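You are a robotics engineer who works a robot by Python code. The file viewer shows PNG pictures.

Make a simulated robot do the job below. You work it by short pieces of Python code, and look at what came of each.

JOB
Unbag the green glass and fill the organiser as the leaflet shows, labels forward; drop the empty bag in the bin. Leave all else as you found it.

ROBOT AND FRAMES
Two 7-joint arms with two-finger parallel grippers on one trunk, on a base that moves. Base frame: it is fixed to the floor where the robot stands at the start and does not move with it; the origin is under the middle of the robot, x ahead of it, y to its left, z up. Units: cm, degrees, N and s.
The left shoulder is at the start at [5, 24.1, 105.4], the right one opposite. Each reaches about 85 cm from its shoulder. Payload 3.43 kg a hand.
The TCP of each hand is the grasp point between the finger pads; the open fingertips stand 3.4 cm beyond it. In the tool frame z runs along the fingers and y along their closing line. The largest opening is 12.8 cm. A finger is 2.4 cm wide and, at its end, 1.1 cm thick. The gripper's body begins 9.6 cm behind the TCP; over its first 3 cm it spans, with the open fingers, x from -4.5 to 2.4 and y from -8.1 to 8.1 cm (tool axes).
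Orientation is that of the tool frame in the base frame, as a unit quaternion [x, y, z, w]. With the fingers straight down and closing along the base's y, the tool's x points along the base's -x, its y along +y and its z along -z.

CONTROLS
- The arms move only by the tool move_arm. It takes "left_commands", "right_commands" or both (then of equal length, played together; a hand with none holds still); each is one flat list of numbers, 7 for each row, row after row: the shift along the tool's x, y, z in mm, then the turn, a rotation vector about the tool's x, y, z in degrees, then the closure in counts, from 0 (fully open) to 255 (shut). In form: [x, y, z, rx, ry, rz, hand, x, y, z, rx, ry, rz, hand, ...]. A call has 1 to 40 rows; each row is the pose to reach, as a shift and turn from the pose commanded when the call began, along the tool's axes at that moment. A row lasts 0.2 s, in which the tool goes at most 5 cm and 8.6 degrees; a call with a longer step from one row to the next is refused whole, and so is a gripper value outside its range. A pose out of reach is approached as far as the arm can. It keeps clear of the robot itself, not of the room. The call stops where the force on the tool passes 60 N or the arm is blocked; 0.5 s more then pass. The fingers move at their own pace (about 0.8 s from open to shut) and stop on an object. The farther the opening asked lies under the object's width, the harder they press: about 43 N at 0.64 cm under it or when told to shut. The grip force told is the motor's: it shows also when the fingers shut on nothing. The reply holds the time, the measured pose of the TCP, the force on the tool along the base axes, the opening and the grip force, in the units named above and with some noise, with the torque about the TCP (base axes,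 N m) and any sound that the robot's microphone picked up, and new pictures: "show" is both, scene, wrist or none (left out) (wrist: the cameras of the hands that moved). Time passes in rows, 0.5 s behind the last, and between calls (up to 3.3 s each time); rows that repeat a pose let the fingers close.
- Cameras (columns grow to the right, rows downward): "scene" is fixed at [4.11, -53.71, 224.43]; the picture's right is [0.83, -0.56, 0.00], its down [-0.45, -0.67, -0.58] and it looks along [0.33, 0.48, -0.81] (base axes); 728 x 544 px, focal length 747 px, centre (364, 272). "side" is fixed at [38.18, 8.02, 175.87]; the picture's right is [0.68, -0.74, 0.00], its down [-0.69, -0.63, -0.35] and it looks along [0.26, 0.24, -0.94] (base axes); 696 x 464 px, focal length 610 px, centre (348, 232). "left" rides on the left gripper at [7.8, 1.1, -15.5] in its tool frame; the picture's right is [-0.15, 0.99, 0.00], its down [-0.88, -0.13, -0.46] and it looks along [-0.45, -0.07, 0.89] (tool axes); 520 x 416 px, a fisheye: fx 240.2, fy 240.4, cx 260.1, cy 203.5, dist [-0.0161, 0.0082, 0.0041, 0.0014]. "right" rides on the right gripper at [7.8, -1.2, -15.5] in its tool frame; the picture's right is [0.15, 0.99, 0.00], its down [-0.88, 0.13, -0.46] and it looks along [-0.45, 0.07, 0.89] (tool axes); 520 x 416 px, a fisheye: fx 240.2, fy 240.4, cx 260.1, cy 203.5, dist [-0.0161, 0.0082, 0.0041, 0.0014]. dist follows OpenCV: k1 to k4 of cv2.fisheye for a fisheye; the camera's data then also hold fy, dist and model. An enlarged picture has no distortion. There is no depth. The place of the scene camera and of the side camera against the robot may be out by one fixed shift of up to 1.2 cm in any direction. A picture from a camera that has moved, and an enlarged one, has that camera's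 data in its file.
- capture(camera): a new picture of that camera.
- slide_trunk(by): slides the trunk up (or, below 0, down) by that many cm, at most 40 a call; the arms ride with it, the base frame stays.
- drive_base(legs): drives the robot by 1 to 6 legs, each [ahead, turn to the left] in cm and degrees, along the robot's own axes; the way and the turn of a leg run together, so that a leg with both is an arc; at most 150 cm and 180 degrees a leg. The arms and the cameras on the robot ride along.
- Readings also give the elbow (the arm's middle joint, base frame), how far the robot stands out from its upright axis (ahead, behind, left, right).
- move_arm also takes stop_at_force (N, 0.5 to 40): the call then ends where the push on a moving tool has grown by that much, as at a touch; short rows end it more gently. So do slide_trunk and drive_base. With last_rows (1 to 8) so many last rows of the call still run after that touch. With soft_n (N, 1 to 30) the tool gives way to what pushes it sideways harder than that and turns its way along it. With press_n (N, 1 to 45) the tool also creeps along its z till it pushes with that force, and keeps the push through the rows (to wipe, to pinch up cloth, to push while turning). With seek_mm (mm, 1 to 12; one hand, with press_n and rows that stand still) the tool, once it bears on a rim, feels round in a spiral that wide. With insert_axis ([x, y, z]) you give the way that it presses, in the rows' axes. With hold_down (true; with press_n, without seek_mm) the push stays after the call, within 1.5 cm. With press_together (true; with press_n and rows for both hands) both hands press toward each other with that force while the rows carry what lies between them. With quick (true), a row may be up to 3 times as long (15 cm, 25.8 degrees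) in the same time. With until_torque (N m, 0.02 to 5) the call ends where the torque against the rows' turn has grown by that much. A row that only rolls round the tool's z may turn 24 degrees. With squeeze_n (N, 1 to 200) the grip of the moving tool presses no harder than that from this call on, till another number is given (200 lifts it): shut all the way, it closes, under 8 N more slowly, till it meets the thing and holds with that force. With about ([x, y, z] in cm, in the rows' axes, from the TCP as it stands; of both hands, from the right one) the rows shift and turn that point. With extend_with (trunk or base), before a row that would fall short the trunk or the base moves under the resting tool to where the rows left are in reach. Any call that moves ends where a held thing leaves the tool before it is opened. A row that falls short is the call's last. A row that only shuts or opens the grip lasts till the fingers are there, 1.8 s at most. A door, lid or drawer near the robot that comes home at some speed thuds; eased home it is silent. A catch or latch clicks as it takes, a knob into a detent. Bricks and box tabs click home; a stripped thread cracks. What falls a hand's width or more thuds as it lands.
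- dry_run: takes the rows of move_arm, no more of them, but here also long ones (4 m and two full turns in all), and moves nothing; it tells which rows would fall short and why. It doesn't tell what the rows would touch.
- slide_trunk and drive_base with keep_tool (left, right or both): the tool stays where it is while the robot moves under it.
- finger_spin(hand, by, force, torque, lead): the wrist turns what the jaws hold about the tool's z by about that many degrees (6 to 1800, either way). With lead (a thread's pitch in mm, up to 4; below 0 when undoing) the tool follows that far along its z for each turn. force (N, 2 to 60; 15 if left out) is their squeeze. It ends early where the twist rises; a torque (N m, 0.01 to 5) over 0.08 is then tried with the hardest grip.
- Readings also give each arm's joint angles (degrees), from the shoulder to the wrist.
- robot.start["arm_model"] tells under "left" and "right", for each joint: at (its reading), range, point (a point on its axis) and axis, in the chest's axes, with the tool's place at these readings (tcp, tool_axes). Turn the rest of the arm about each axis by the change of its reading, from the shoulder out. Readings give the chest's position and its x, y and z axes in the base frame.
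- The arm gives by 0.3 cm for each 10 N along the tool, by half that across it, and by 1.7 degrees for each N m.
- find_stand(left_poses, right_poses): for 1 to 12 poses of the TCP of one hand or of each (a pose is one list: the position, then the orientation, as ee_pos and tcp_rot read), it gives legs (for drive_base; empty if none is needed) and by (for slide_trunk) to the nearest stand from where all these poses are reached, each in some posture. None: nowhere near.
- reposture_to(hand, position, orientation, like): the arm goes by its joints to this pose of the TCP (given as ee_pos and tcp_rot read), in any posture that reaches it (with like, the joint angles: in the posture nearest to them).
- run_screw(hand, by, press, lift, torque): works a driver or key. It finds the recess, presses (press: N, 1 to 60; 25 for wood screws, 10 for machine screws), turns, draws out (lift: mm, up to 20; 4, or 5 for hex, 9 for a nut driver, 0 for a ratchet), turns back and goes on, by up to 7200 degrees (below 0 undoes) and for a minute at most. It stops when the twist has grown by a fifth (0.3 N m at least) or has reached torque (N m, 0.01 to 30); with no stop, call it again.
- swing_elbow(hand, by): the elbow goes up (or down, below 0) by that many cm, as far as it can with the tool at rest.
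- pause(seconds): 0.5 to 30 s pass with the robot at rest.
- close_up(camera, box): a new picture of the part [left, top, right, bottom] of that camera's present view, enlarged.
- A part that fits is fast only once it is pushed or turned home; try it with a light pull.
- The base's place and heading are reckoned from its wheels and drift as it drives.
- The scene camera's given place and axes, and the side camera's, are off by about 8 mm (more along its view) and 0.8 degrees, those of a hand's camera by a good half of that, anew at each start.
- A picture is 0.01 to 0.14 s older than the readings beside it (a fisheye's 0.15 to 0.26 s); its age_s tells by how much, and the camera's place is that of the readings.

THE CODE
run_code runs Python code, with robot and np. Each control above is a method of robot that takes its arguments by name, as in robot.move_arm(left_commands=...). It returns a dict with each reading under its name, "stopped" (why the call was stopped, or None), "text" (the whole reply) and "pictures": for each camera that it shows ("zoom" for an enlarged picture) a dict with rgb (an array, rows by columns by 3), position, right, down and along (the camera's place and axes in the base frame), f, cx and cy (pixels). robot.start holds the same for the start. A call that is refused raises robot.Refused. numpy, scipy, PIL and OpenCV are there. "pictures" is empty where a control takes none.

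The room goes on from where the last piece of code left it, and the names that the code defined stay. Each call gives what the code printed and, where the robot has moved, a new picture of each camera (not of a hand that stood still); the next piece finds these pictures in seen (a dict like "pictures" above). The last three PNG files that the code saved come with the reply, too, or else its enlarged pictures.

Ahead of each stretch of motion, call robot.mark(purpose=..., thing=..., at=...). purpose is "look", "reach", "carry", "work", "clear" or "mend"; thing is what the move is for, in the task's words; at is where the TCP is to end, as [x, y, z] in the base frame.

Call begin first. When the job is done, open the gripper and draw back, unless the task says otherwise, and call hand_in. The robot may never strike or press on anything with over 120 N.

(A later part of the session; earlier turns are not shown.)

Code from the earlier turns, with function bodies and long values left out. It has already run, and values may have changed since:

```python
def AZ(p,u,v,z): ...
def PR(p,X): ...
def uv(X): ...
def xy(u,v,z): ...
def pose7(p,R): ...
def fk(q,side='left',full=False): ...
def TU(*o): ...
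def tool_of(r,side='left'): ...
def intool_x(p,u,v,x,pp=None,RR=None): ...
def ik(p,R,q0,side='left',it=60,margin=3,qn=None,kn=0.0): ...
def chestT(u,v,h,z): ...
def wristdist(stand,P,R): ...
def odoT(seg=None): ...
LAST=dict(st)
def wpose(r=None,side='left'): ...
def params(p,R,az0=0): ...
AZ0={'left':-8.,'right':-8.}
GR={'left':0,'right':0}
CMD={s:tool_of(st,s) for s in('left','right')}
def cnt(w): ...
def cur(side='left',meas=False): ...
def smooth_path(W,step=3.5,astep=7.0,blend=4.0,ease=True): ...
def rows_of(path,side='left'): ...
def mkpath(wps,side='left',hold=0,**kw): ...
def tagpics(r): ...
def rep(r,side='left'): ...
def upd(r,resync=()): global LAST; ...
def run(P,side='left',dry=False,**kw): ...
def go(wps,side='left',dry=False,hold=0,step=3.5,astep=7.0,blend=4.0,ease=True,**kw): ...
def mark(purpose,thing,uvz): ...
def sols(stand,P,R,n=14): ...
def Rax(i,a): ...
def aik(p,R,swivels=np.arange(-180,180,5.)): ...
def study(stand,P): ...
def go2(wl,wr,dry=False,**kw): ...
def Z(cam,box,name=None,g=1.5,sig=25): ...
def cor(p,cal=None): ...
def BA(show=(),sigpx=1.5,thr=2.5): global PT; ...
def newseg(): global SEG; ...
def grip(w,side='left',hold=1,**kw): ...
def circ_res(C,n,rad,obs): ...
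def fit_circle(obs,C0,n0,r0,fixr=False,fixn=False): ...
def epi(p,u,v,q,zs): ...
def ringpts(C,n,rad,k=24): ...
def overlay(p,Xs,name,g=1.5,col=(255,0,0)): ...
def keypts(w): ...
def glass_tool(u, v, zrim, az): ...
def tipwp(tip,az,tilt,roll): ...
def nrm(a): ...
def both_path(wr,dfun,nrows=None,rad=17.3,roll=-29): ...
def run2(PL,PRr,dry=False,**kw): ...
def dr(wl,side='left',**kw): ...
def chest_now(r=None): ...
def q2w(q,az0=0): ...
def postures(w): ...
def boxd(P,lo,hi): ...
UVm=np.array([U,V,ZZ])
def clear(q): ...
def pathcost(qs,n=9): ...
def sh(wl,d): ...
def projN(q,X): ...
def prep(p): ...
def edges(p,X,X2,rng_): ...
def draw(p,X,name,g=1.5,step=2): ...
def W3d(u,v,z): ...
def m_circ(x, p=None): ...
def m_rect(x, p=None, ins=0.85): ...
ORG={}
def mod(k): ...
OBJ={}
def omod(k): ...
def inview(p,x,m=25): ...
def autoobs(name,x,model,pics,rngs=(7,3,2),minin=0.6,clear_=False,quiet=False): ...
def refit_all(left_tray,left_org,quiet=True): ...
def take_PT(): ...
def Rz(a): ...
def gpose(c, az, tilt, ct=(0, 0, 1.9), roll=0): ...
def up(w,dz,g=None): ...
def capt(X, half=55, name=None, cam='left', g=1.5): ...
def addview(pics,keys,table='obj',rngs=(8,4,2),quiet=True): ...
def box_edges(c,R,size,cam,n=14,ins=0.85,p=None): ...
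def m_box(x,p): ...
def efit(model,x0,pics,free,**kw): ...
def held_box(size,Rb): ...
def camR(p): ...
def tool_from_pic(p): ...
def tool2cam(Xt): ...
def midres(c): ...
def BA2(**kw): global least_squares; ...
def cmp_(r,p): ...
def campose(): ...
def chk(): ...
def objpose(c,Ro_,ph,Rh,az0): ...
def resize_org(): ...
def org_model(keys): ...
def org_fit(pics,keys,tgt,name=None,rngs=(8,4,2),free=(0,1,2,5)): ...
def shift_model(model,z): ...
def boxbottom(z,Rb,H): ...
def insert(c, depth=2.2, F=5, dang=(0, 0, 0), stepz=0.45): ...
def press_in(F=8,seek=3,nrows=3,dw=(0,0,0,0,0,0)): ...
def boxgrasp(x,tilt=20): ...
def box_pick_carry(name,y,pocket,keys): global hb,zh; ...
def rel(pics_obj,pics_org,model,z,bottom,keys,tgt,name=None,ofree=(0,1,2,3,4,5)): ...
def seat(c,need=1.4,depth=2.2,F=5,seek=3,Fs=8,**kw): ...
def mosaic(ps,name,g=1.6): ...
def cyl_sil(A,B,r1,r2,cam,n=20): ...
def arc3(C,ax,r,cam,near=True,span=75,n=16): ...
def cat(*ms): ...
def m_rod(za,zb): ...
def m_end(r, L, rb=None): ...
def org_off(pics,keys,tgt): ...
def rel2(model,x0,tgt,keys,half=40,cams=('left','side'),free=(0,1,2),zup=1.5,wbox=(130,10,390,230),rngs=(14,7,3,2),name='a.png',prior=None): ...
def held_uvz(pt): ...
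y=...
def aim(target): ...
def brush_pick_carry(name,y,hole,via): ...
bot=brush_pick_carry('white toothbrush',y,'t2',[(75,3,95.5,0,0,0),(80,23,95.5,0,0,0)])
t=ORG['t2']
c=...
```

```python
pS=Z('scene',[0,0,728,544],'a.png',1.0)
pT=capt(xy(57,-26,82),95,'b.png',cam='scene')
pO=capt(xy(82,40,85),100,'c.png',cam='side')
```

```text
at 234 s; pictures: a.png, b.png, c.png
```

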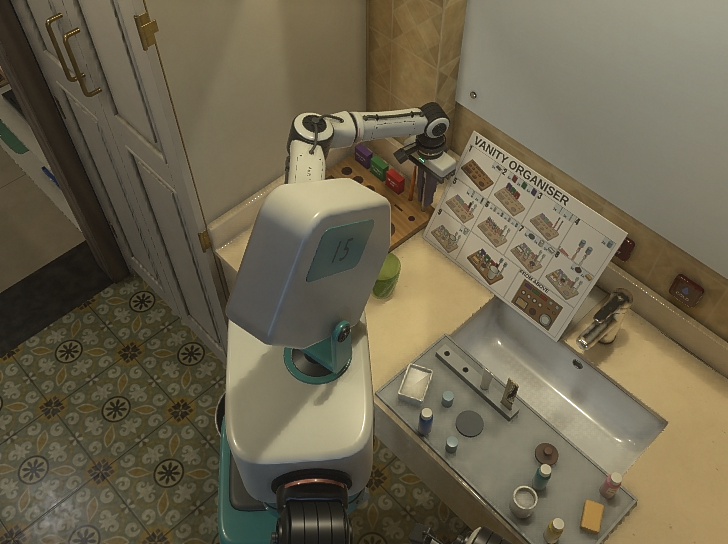

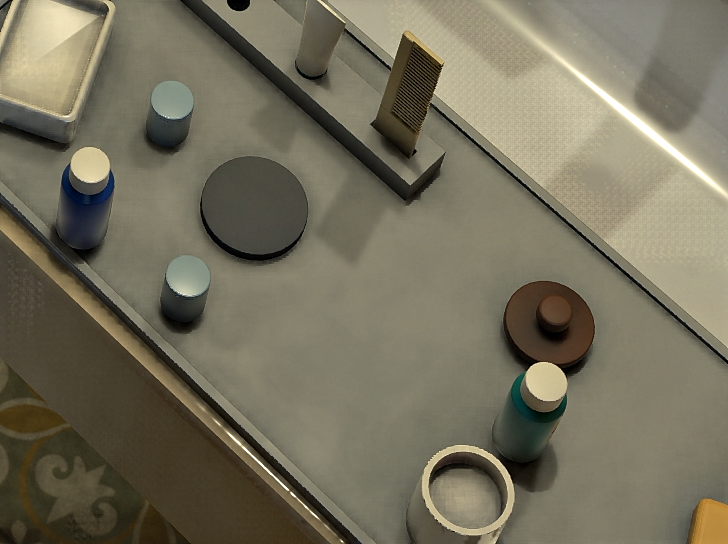

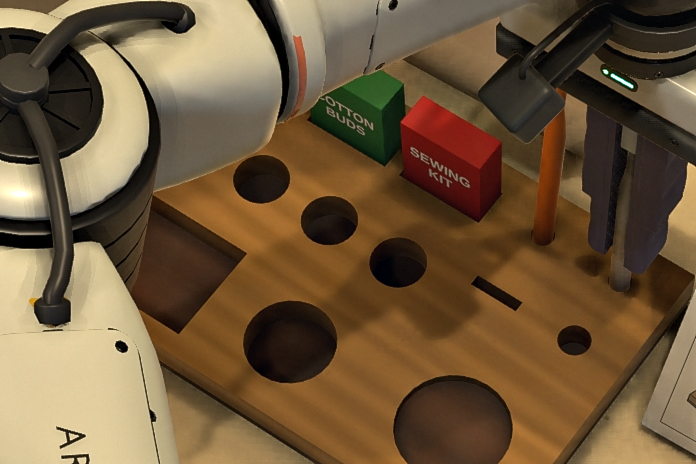

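```python
p1=Z('scene',[500,185,630,300],'a.png',1.4)
p2=Z('scene',[420,180,550,290],'b.png',1.4)
p3=Z('scene',[470,235,600,340],'c.png',1.4)
```

```text
at 234 s; pictures: a.png, b.png, c.png
```

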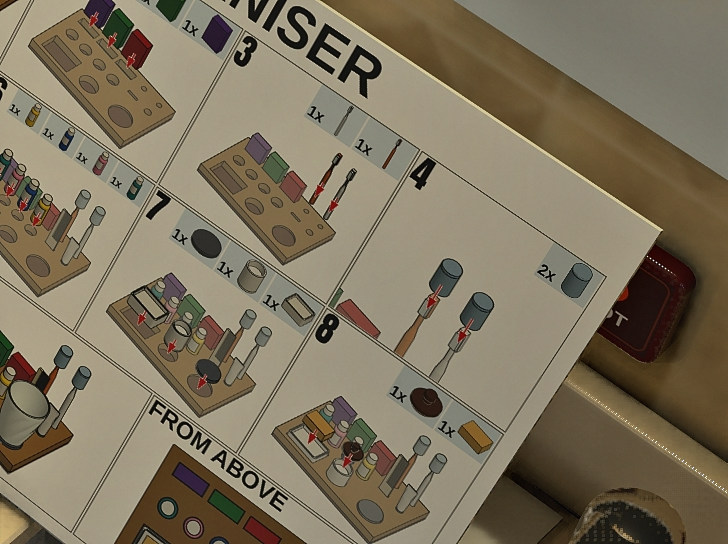

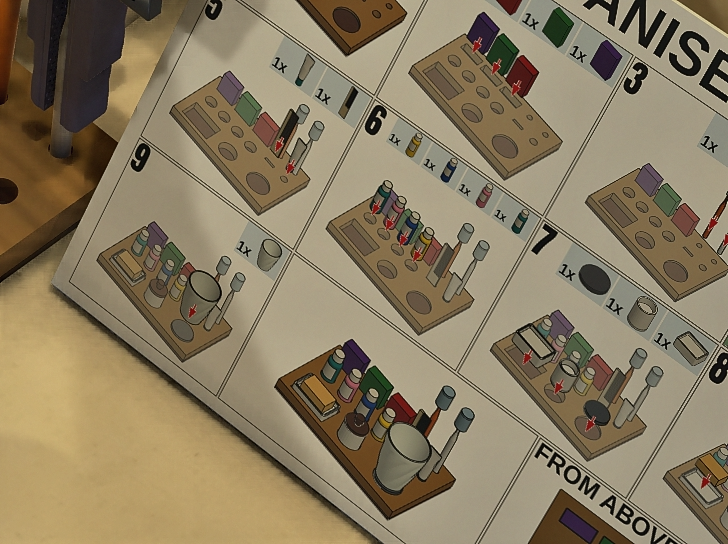

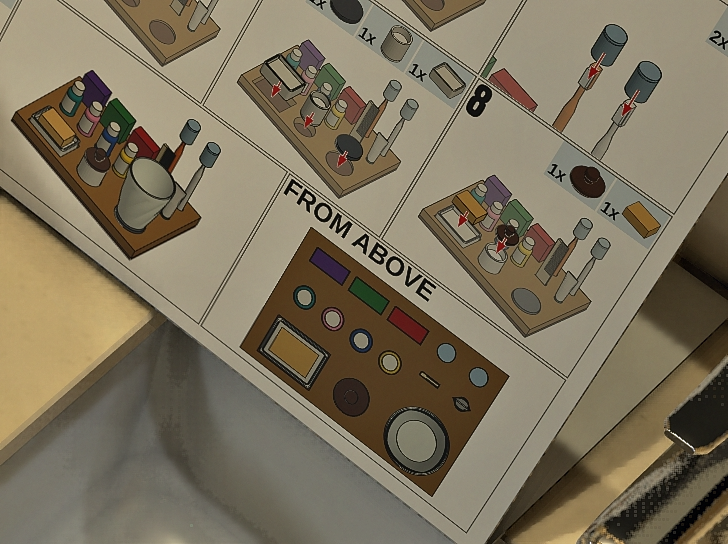

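```python
w=list(cur()); c1=OBJ['cap1']
hov=[c1[0],c1[1],83.5+3.2,0,0,0]
wl=[[w[0]-4,w[1],w[2]+3.5,0,0,0,cnt(2.6)],[80,23,97.5,0,0,0,cnt(3.6)],[60,-8,96,0,0,0],up(hov,3.5),hov]
ok=dr(wl)
if ok:
    mark('clear','white toothbrush',wl[0]); r=grip(2.6,hold=2)
    mark('reach','first brush cap',up(hov,-3.2)); r=go(wl)
    p=capt(xy(c1[0],c1[1],81),45); x,e,i=efit(m_circ,c1.copy(),[p],[0,1],name='a.png'); print(x,e,i)
    q=capt(xy(89.7,31,90),60,'b.png',cam='side')
```

```text
21 every row is in reach
t 234.9 stop None pose [ 8.992e+01  2.861e+01  8.710e+01  1.700e-01  2.000e-02 -2.300e-01] F [0.1, -1.0, 0.2] M [-0.01, 0.04, 0.04] w 2.59 gf 0.1
   q [59.2, 89.8, -74.3, 71.3, 94.6, -75.6, 18.8] elbow [ 62.06  36.02 118.12] chest [23.03, -0.18, 118.61]
    ["left joints allow a turn about the tool's z of: [190.0, -150.0]", 'stops so far: 1']
t 239.6 stop None pose [ 56.52 -12.1   86.7   -0.29  -0.1   -0.24] F [-0.6, -0.6, 0.2] M [0.02, 0.01, 0.01] w 3.56 gf 0.0
   q [59.8, 41.4, -76.1, 127.8, 68.2, -98.2, 119.5] elbow [ 69.93  14.62 106.7 ] chest [23.09, -0.16, 118.7]
    ["left joints allow a turn about the tool's z of: [300.0, -60.0]", 'stops so far: 1']
[ 56.44434341 -12.29283692  82.15017552   1.15686614] 0.41 0.8
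at 240 s; pictures: scene, left, side, a.png, b.png
```

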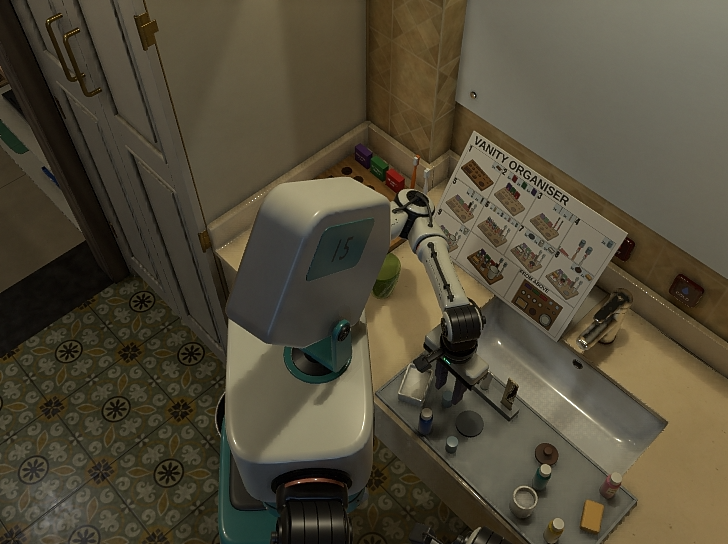

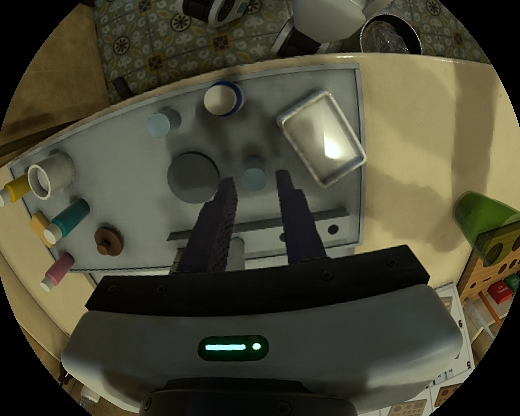

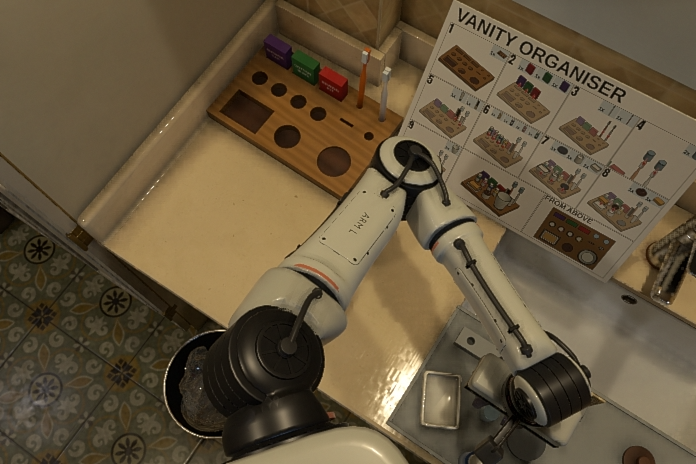

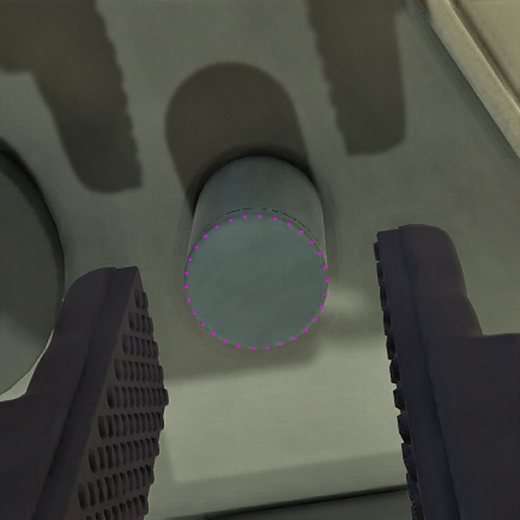

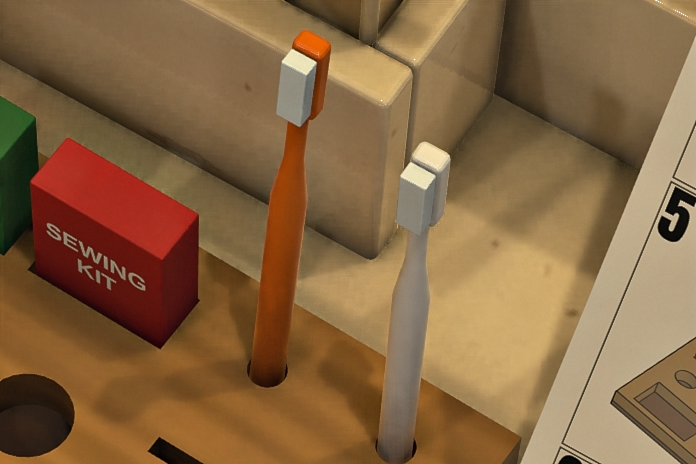

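```python
HS=capt(xy(89.7,31,94),26,'a.png',cam='side'); HSw=capt(xy(86,33,82),70,cam='side')
HC=capt(xy(89.7,31,94),20,'b.png',cam='scene'); HCw=capt(xy(86,33,82),60,cam='scene')
LC1=capt(xy(55,-42,82),60,'c.png')
LC2=capt(xy(48.9,-13.3,82),35)
for p in (HS,HC):
    for t in ('t1','t2'): print(p['cam'],t,PR(p,xy(ORG[t][0],ORG[t][1],95.1)).round(1))
print(org_off([HSw],['t1','t2','tube','comb','b4','b3','glass','jar'],'t1'))
```

```text
side t1 [179.5  71.5]
side t2 [520.1 268. ]
scene t1 [255.3 129.5]
scene t2 [480.  303.5]
(array([0.01435457, 0.01119393, 0.        ]), 0.34, 0.83)
at 240 s; pictures: a.png, b.png, c.png
```

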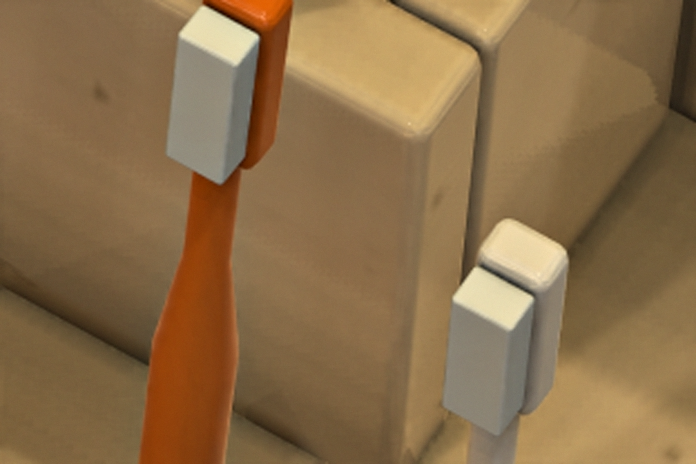

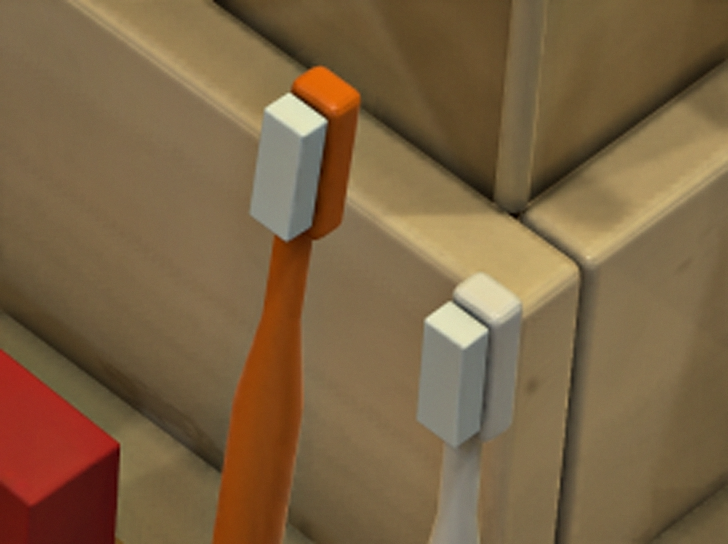

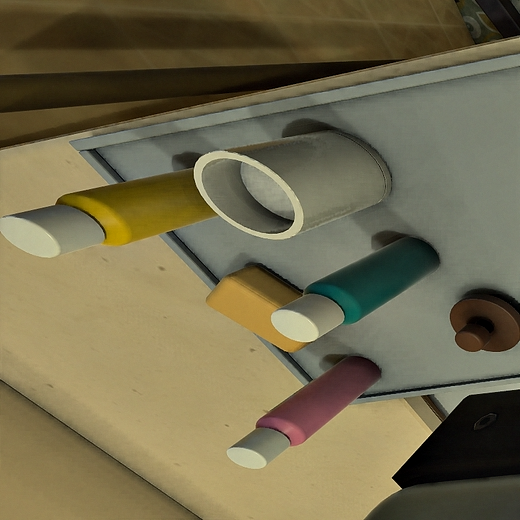

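```python
A=[(180,38),(204,5),(261,37),(238,69),(221,184),(167,155)]; B=[(264,112),(289,93),(326,121),(301,141),(288,241),(251,215)]
A2=[(453,299),(476,265),(534,297),(511,331),(496,436),(443,406)]; B2=[(424,320),(450,300),(488,329),(462,349),(455,447),(418,420)]
for a_,b_ in ((A,B),(A2,B2)):
    for a,b in zip(a_,b_): print(TU((HS,*a),(HC,*b)), AZ(HS,*a,95.0), AZ(HC,*b,95.0))
    print()
print(TU((HS,523,252),(HC,487,295)))
```

```text
(array([90.33, 33.87, 94.8 ]), [0.01, 0.01]) [84.52 46.23 95.  ] [84.49 46.17 95.  ]
(array([90.87, 33.88, 94.83]), [0.01, 0.01]) [85.06 46.34 95.  ] [85.03 46.28 95.  ]
(array([90.84, 33.05, 94.88]), [0.01, 0.01]) [85.18 45.54 95.  ] [85.15 45.5  95.  ]
(array([90.34, 33.05, 94.81]), [0.02, 0.02]) [84.66 45.44 95.  ] [84.6  45.37 95.  ]
(array([90.26, 33.12, 92.65]), [0.01, 0.01]) [83.32 44.51 95.  ] [83.22 43.81 95.  ]
(array([90.23, 33.89, 92.64]), [0.0, 0.0]) [83.19 45.24 95.  ] [83.08 44.55 95.  ]

(array([89.13, 29.2 , 94.79]), [0.01, 0.01]) [83.98 41.45 95.  ] [83.95 41.39 95.  ]
(array([89.69, 29.24, 94.78]), [0.0, 0.0]) [84.51 41.57 95.  ] [84.51 41.5  95.  ]
(array([89.7 , 28.43, 94.79]), [0.0, 0.0]) [84.64 40.78 95.  ] [84.63 40.71 95.  ]
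(array([89.13, 28.4 , 94.8 ]), [0.01, 0.01]) [84.1  40.67 95.  ] [84.06 40.6  95.  ]
(array([89.22, 28.46, 92.55]), [0.02, 0.02]) [82.91 39.85 95.  ] [82.81 39.07 95.  ]
(array([89.18, 29.2 , 92.58]), [0.01, 0.01]) [82.79 40.57 95.  ] [82.68 39.81 95.  ]

(array([90.03, 28.82, 94.97]), [0.0, 0.0])
at 240 s; pictures: none, as the robot has not moved
```

```python
HEAD={'or':np.array([90.95,33.46,95.0]),'wh':np.array([89.75,28.82,95.0])}
g=aim([x[0]+0.03,x[1],83.55,0,0,0])
r=go([g+[cnt(3.5)]],step=2.2); r=grip(0,squeeze_n=15)
capbot=np.array([0,0,83.55-78.75])
t=HEAD['or']; hov=gpose((t[0],t[1],t[2]+0.8),0,0,ct=capbot); g=list(cur())
wl=[up(g,7),[62,-3,99,0,0,0],[82,24,104,0,0,0],up(hov,2.2),hov]
if 2.0<LAST['left_gripper_width' if 'left_gripper_width' in LAST else [k for k in LAST if 'open' in k and 'left' in k][0]]<2.5 if False else True:
    if dr(wl,blend=3):
        mark('carry','first brush cap',up(hov,-3.8)); r=go(wl,blend=3)
        p=capt(xy(t[0],t[1],96),40,'a.png'); ps=capt(xy(t[0],t[1],96),30,'b.png',cam='side'); pc=capt(xy(t[0],t[1],96),24,'c.png',cam='scene')
```

```text
cmd-cam [-0.   -0.1  -0.04  0.22  0.12  0.1 ]
t 240.9 stop None pose [ 56.27 -12.44  83.58  -0.41  -0.11  -0.13] F [0.1, -0.3, 0.4] M [-0.03, 0.02, -0.01] w 3.56 gf 0.1
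   q [56.5, 40.7, -78.8, 125.5, 63.1, -95.1, 118.4] elbow [ 69.39  14.88 105.71] chest [23.08, -0.16, 118.7]
    ["left joints allow a turn about the tool's z of: [300.0, -60.0]", 'stops so far: 1']
t 242.3 stop None pose [ 56.28 -12.43  83.58   0.17  -0.11  -0.13] F [0.5, -0.4, 0.2] M [-0.03, 0.0, -0.02] w 2.33 gf 12.4
   q [56.4, 40.7, -78.7, 125.5, 63.1, -95.2, 118.9] elbow [ 69.39  14.88 105.71] chest [23.09, -0.15, 118.7]
    ["left joints allow a turn about the tool's z of: [300.0, -60.0]", 'stops so far: 1']
23 every row is in reach
t 247.3 stop None pose [ 90.85  33.58 100.52  -0.17  -0.    -0.  ] F [0.1, 0.5, -0.3] M [-0.06, 0.01, -0.02] w 2.33 gf 12.3
   q [64.6, 90.9, -53.6, 62.7, 85.3, -99.9, 8.9] elbow [ 61.3   36.43 119.17] chest [23.05, -0.24, 118.52]
    ["left joints allow a turn about the tool's z of: [180.0, -160.0]", 'stops so far: 1']
at 247 s; pictures: scene, left, side, a.png, b.png, c.png
```

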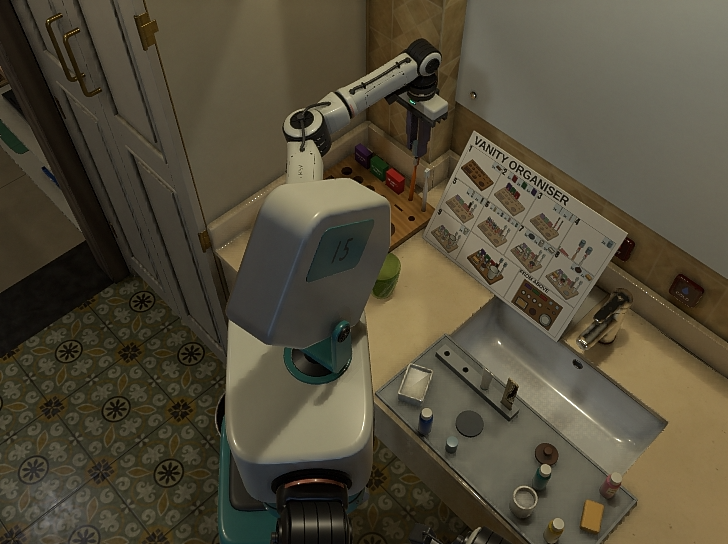

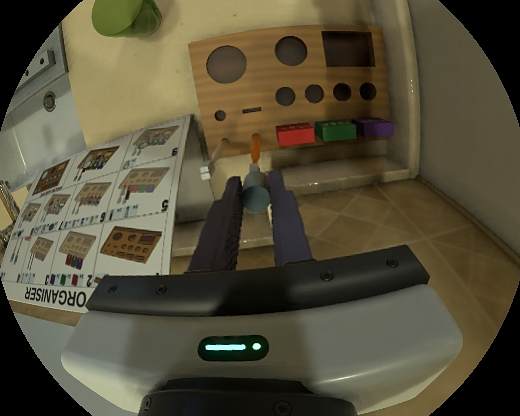

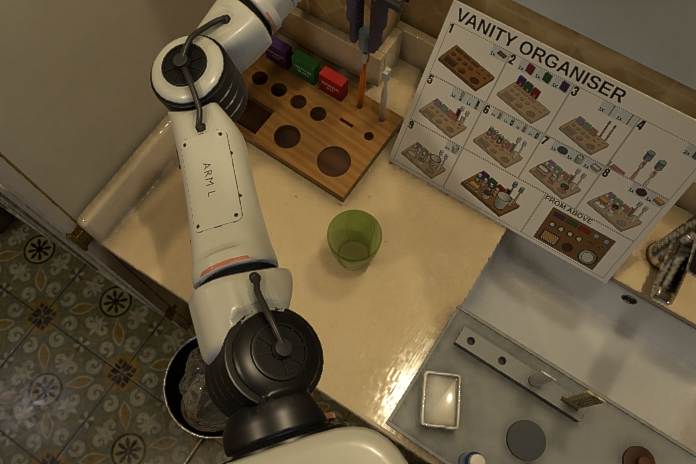

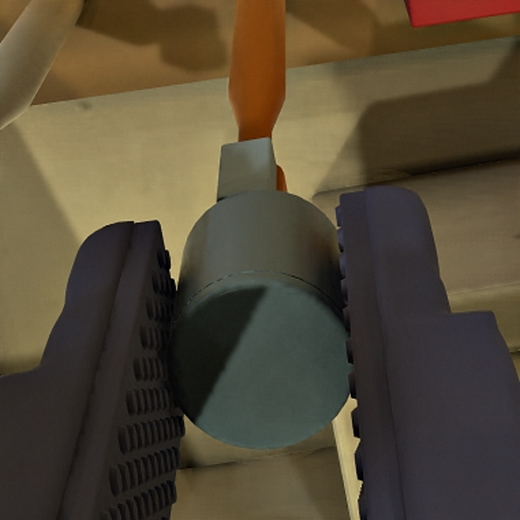

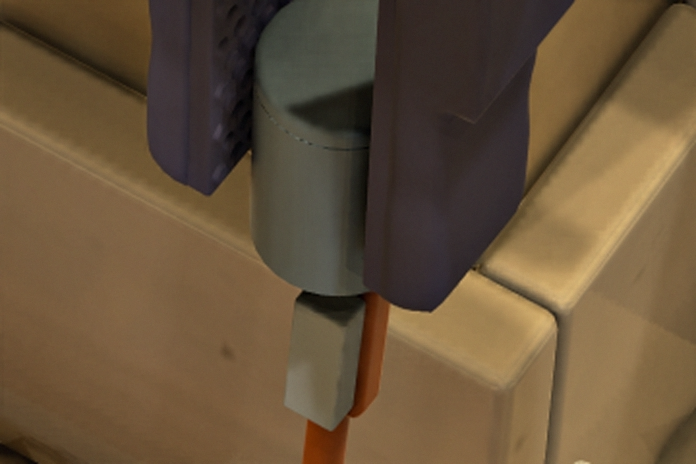

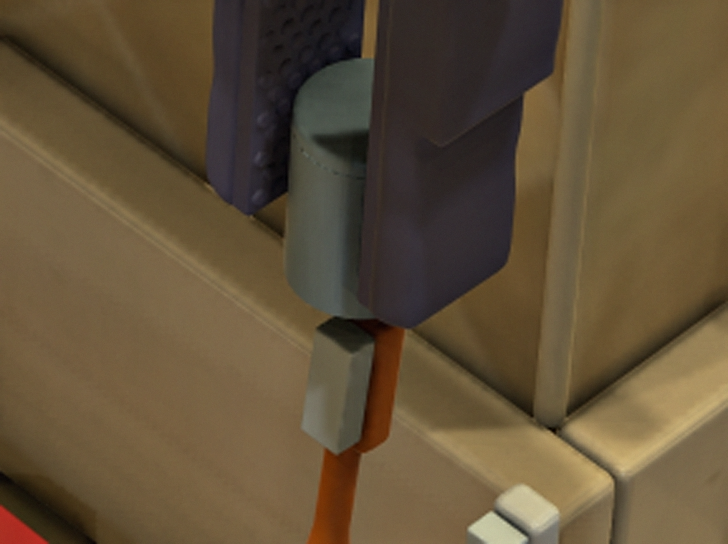

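```python
def m_cap(x,p):
    o=p.get('off',np.zeros(3)); C=xy(*(np.array(x[:3])+o)); ax=nrm(xy(x[3]/10,x[4]/10,1)); cam=cor(p)['position']; r=1.16
    s=cyl_sil(C+0.3*ax,C+3.1*ax,r,r,cam,14)
    a=arc3(C+0.03*ax,ax,r-0.01,cam,n=26); f=arc3(C+3.37*ax,ax,r-0.04,cam,near=False,n=26)
    def keep(m):
        P=m[0]@UVm.T; k=np.ones(len(P),bool)
        if p['cam']!='left': k=P[:,1]>x[1]-0.15 
        else: k=np.abs(P[:,1]-x[1])<0.95
        return m[0][k],m[1][k]
    return cat(s if False else keep(s),keep(a),keep(f))
def m_capfix(x0):
    # fixed selection of points (taken at x0)
    def m(x,p):
        o=p.get('off',np.zeros(3)); C=xy(*(np.array(x[:3])+o)); ax=nrm(xy(x[3]/10,x[4]/10,1)); cam=cor(p)['position']; r=1.16
        if p['cam']=='left': return cat(arc3(C+0.03*ax,ax,r-0.01,cam,span=60,n=24),arc3(C+3.37*ax,ax,r-0.04,cam,near=False,span=65,n=24))
        s=cyl_sil(C+0.3*ax,C+3.1*ax,r,r,cam,14); a=arc3(C+0.03*ax,ax,r-0.01,cam,n=26); f=arc3(C+3.37*ax,ax,r-0.04,cam,near=False,n=26)
        return cat((s[0][:14],s[1][:14]),(a[0][:17],a[1][:17]),(f[0][13:],f[1][13:]))
    return m
x0=np.array(held_uvz(capbot)+[0,0]); print(x0)
mc=m_capfix(x0)
xx,e,i=efit(mc,x0,[ps,pc],[0,1,2],rngs=(20,10,4,2)); print(xx,e,i)
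xl,e,i=efit(mc,x0,[p],[0,1,2],rngs=(20,10,4,2)); print(xl,e,i)
draw(ps,mc(xx,ps)[0],'b.png',step=1); draw(pc,mc(xx,pc)[0],'c.png',step=1); draw(p,mc(xl,p)[0],'a.png',step=1)
# bristle lower front corners in the hand camera
for (a,b) in [(222,144),(270,139)]: print(uv(np.r_[AZ(p,a,b,92.65)][:3]).round(2))
```

```text
[90.79354238 33.48193349 95.79584808  0.          0.        ]
[90.96649533 33.70049664 95.9612623   0.          0.        ] 0.49 0.52
[90.79965943 33.54413354 96.40870046  0.          0.        ] 0.3 0.9
[90.11 32.91 92.65]
[90.14 33.69 92.65]
at 247 s; pictures: b.png, c.png, a.png
```

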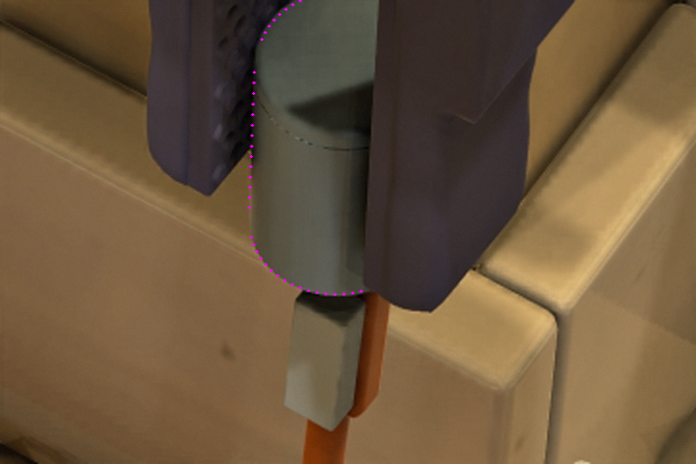

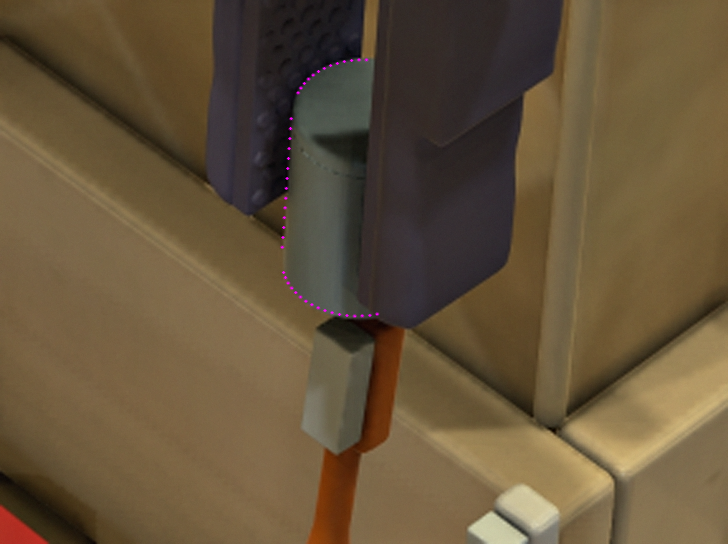

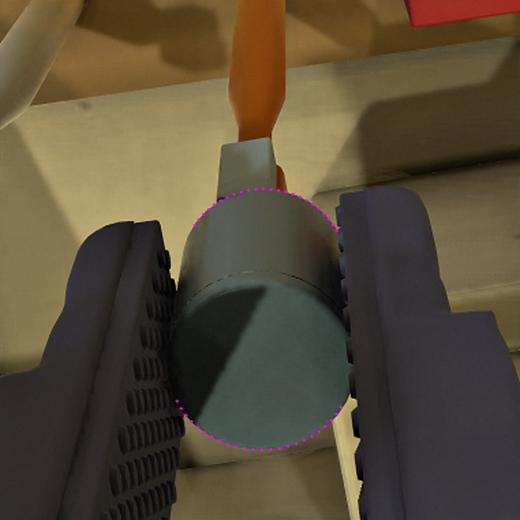

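```python
def cap_on(c,du,F=3,depth=3.5):
    w0=cur(); z0=campose()[0][2]; g_=GR['left']; P=[]
    for f in (0.6,1.0,1.0): P.append(list(w0+[f*c[0],f*c[1],-0.15*(len(P)+1),0,0,0])+[g_])
    for dz in np.arange(-0.85,c[2]-depth-0.01,-0.4):
        d=c[2]-dz; f=float(np.clip((d-1.0)/1.8,0,1)); P.append(list(w0+[c[0]+du*f,c[1],dz,0,0,0])+[g_])
    r=run(np.array(P),stop_at_force=F)
    P_,R_=campose(); Ro,to=odoT()
    if r['stopped']: CMD['left']=(Ro.T@(P_-to),Ro.T@R_)
    d=z0+c[2]-P_[2]; print('over the head by %.2f'%d); return d
d=cap_on(np.array([0.0,-0.27,-0.96]),-1.0)
t=HEAD['or']; p=capt(xy(90,t[1],93),50,'a.png'); ps=capt(xy(90,32,88),60,'b.png',cam='side')
```

```text
resync; dev 0.42 cm 0.2 deg
t 250.6 stop stopped in row 13 (left hand): the force on the tool changed by as much as was asked; the commanded pose now lies on the row's line, as far along as the tool got pose [89.86 33.27 96.56 -0.17 -0.   -0.  ] F [-0.2, 0.0, 1.1] M [0.01, 0.08, 0.03] w 2.33 gf 12.3
   q [59.3, 94.1, -59.2, 67.3, 91.9, -90.9, 11.2] elbow [ 60.16  37.08 119.76] chest [23.04, -0.25, 118.51]
    ["left joints allow a turn about the tool's z of: [180.0, -160.0]", 'heard: snap', 'stops so far: 1', "stopped in row 13 (left hand): the force on the tool changed by as much as was asked; the commanded pose now lies on the row's line, as far along as the tool got"]
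over the head by 2.96
at 251 s; pictures: scene, left, side, a.png, b.png
```

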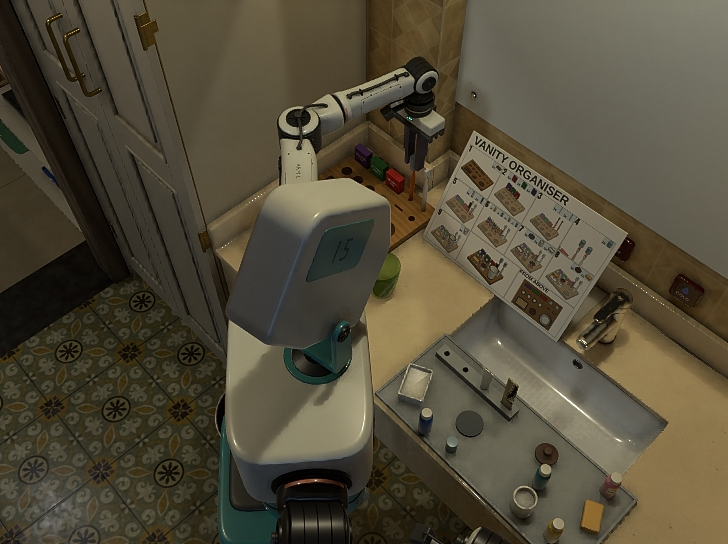

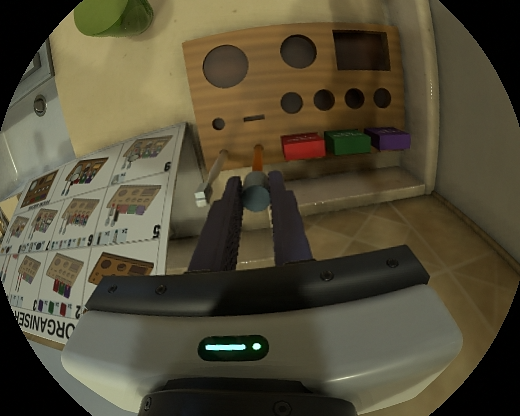

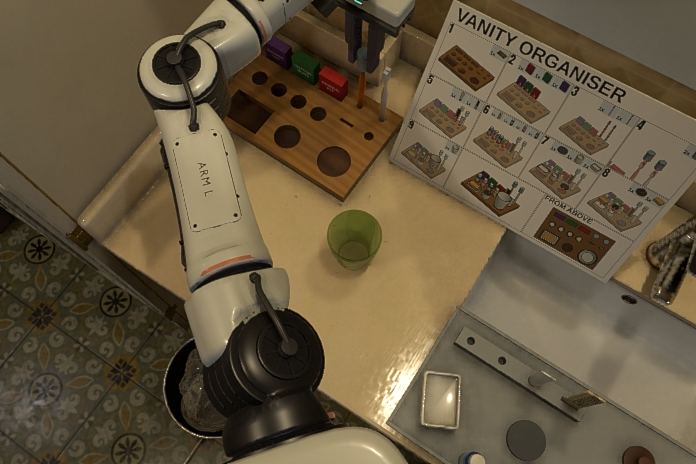

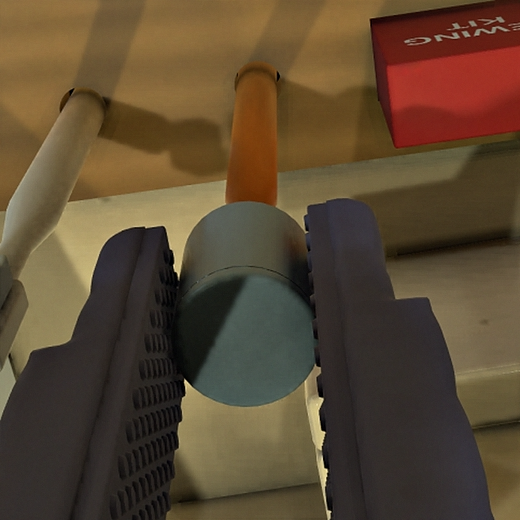

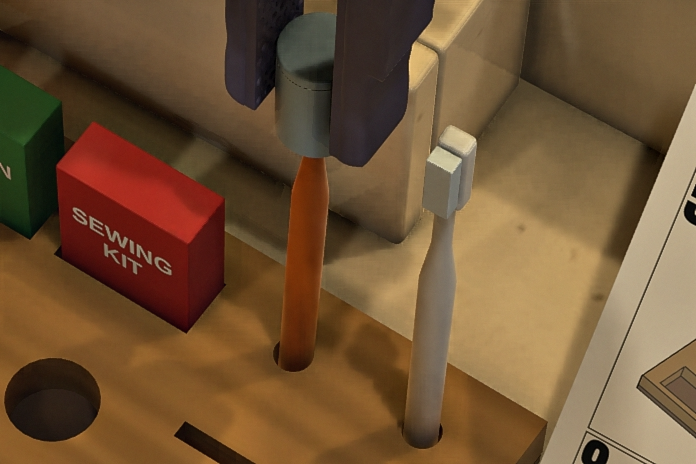

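```python
mark('work','first brush cap',cur())
def nudge(dz,F,n=3):
    w0=cur(); z0=campose()[0][2]
    r=run(np.array([list(w0+[0,0,dz*(k+1)/n,0,0,0])+[GR['left']] for k in range(n)]),stop_at_force=F)
    P_,R_=campose(); Ro,to=odoT()
    if r['stopped']: CMD['left']=(Ro.T@(P_-to),Ro.T@R_)
    print('moved %.2f'%(P_[2]-z0)); return r
r=nudge(-0.6,7)
q1=capt(xy(89.8,33.5,88),50,cam='side')
r=nudge(0.7,3)
q2=capt(xy(89.8,33.5,88),50,cam='side')
mosaic([q1,q2],'a.png')
```

```text
resync; dev 0.63 cm 0.2 deg
t 251.8 stop stopped in row 3 (left hand): the force on the tool changed by as much as was asked; the commanded pose now lies on the row's line, as far along as the tool got pose [89.8  33.1  96.64 -0.17  0.12 -0.11] F [0.5, 0.0, 2.6] M [0.08, 0.05, -0.02] w 2.33 gf 12.3
   q [59.1, 94.2, -59.2, 67.5, 91.9, -90.7, 11.4] elbow [ 60.16  37.08 119.76] chest [23.02, -0.27, 118.51]
    ["left joints allow a turn about the tool's z of: [180.0, -160.0]", 'stops so far: 1', "stopped in row 3 (left hand): the force on the tool changed by as much as was asked; the commanded pose now lies on the row's line, as far along as the tool got"]
moved -0.13
t 252.9 stop None pose [89.99 33.04 97.13 -0.17 -0.   -0.  ] F [-1.1, 0.7, -0.2] M [0.08, 0.1, 0.0] w 2.33 gf 11.9
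   q [59.6, 93.8, -58.2, 67.0, 91.2, -92.1, 11.2] elbow [ 60.27  37.22 119.69] chest [23.05, -0.24, 118.51]
    ["left joints allow a turn about the tool's z of: [180.0, -160.0]", 'stops so far: 1']
moved 0.66
at 253 s; pictures: scene, left, side, a.png
```

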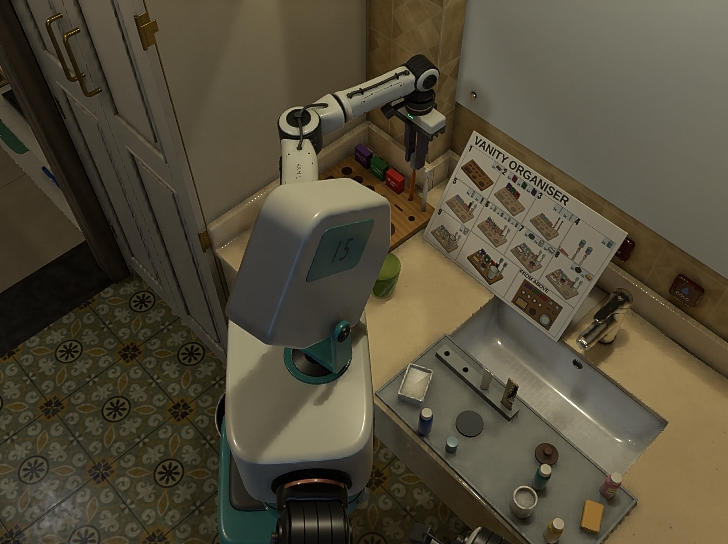

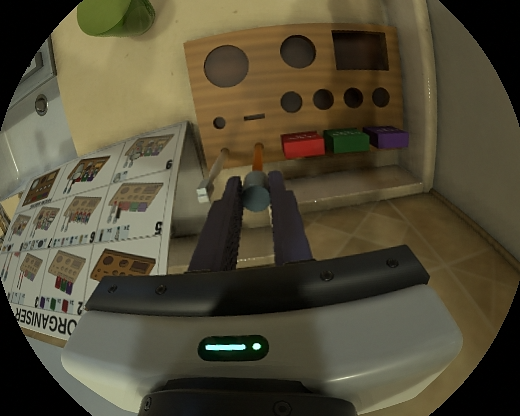

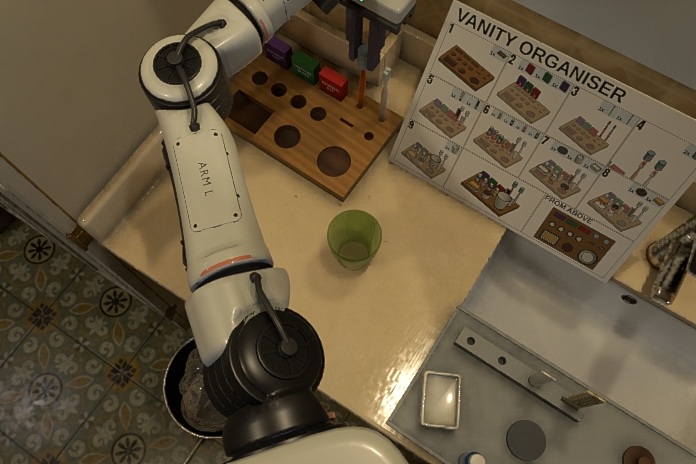

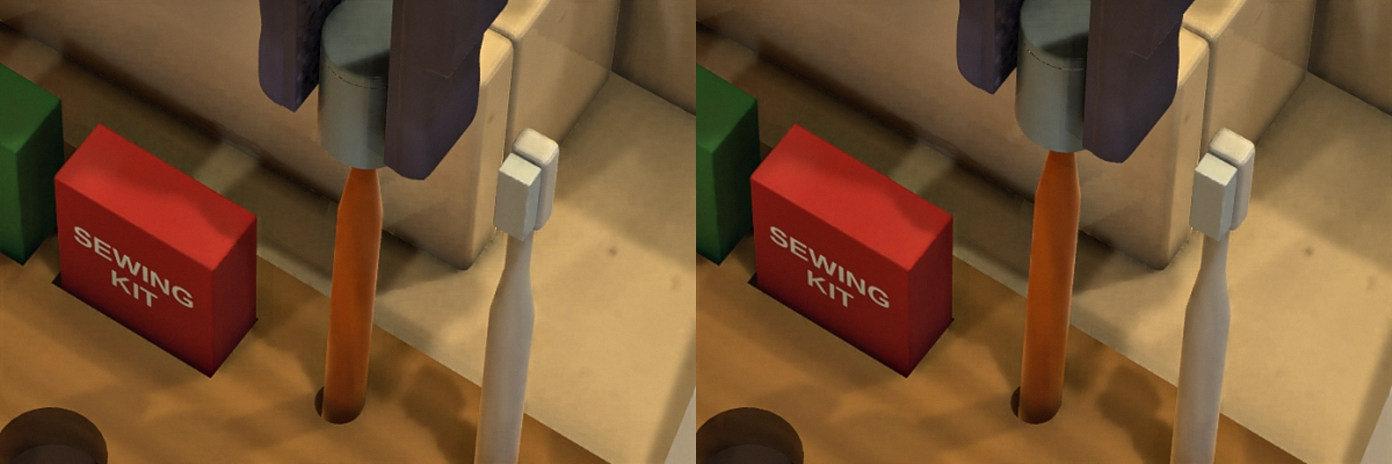

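```python
w0=cur()
r=run(np.array([list(w0+[-0.1*f,0.2*f,-0.8*f,0,0,0])+[GR['left']] for f in (0.35,0.7,1.0)]),stop_at_force=3)
P_,R_=campose(); Ro,to=odoT(); CMD['left']=(Ro.T@(P_-to),Ro.T@R_)
w=list(cur()); c2=OBJ['cap2']; hov=[c2[0]-0.1,c2[1],83.5+3.2,0,0,0]
wl=[[w[0]-0.6,w[1],w[2]+3.6,0,0,0,cnt(3.3)],[82,25,102,0,0,0,cnt(3.6)],[55,-14,97,0,0,0],up(hov,4),hov]
if dr(wl,blend=3):
    mark('clear','first brush cap',wl[0]); r=grip(3.3,hold=2)
    mark('reach','second brush cap',up(hov,-3.2)); r=go(wl,blend=3)
    p=capt(xy(c2[0],c2[1],81),45); x,e,i=efit(m_circ,c2.copy(),[p],[0,1],name='a.png'); print(x,e,i)
    q=capt(xy(89.7,31,90),60,'b.png',cam='side')
    LD1=capt(xy(55,-42,82),70,'c.png'); LD2=capt(xy(48.9,-13.3,82),40)
```

```text
resync; dev 0.35 cm 0.2 deg
t 254.4 stop stopped in row 3 (left hand): the force on the tool changed by as much as was asked; the commanded pose now lies on the row's line, as far along as the tool got pose [89.88 33.43 96.75 -0.17  0.12 -0.11] F [0.0, 0.5, 0.2] M [0.01, 0.03, 0.04] w 2.33 gf 11.9
   q [58.8, 94.6, -59.2, 67.5, 92.3, -90.5, 11.1] elbow [ 60.26  37.32 119.86] chest [23.05, -0.25, 118.51]
    ["left joints allow a turn about the tool's z of: [180.0, -160.0]", 'stops so far: 1', "stopped in row 3 (left hand): the force on the tool changed by as much as was asked; the commanded pose now lies on the row's line, as far along as the tool got"]
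24 every row is in reach
t 255.4 stop None pose [89.86 33.42 96.48 -0.17  0.12 -0.11] F [0.2, -0.5, 0.9] M [0.0, -0.04, 0.0] w 3.33 gf 0.0
   q [58.7, 94.6, -59.3, 67.5, 92.4, -90.3, 11.1] elbow [ 60.26  37.32 119.86] chest [23.06, -0.24, 118.51]
    ["left joints allow a turn about the tool's z of: [180.0, -160.0]", 'stops so far: 1']
t 260.7 stop None pose [ 49.99 -20.14  86.54   0.17   0.11   0.  ] F [-0.5, -0.5, -0.3] M [-0.01, 0.0, 0.02] w 3.58 gf 0.0
   q [72.3, 21.6, -89.6, 117.6, 72.6, -92.1, 133.3] elbow [ 69.36   3.1  109.78] chest [23.06, -0.24, 118.57]
    ["left joints allow a turn about the tool's z of: [310.0, -50.0]", 'stops so far: 1']
[ 49.82266223 -19.92622624  82.14994503   1.14803505] 0.54 0.55
at 261 s; pictures: scene, left, side, a.png, b.png, c.png
```

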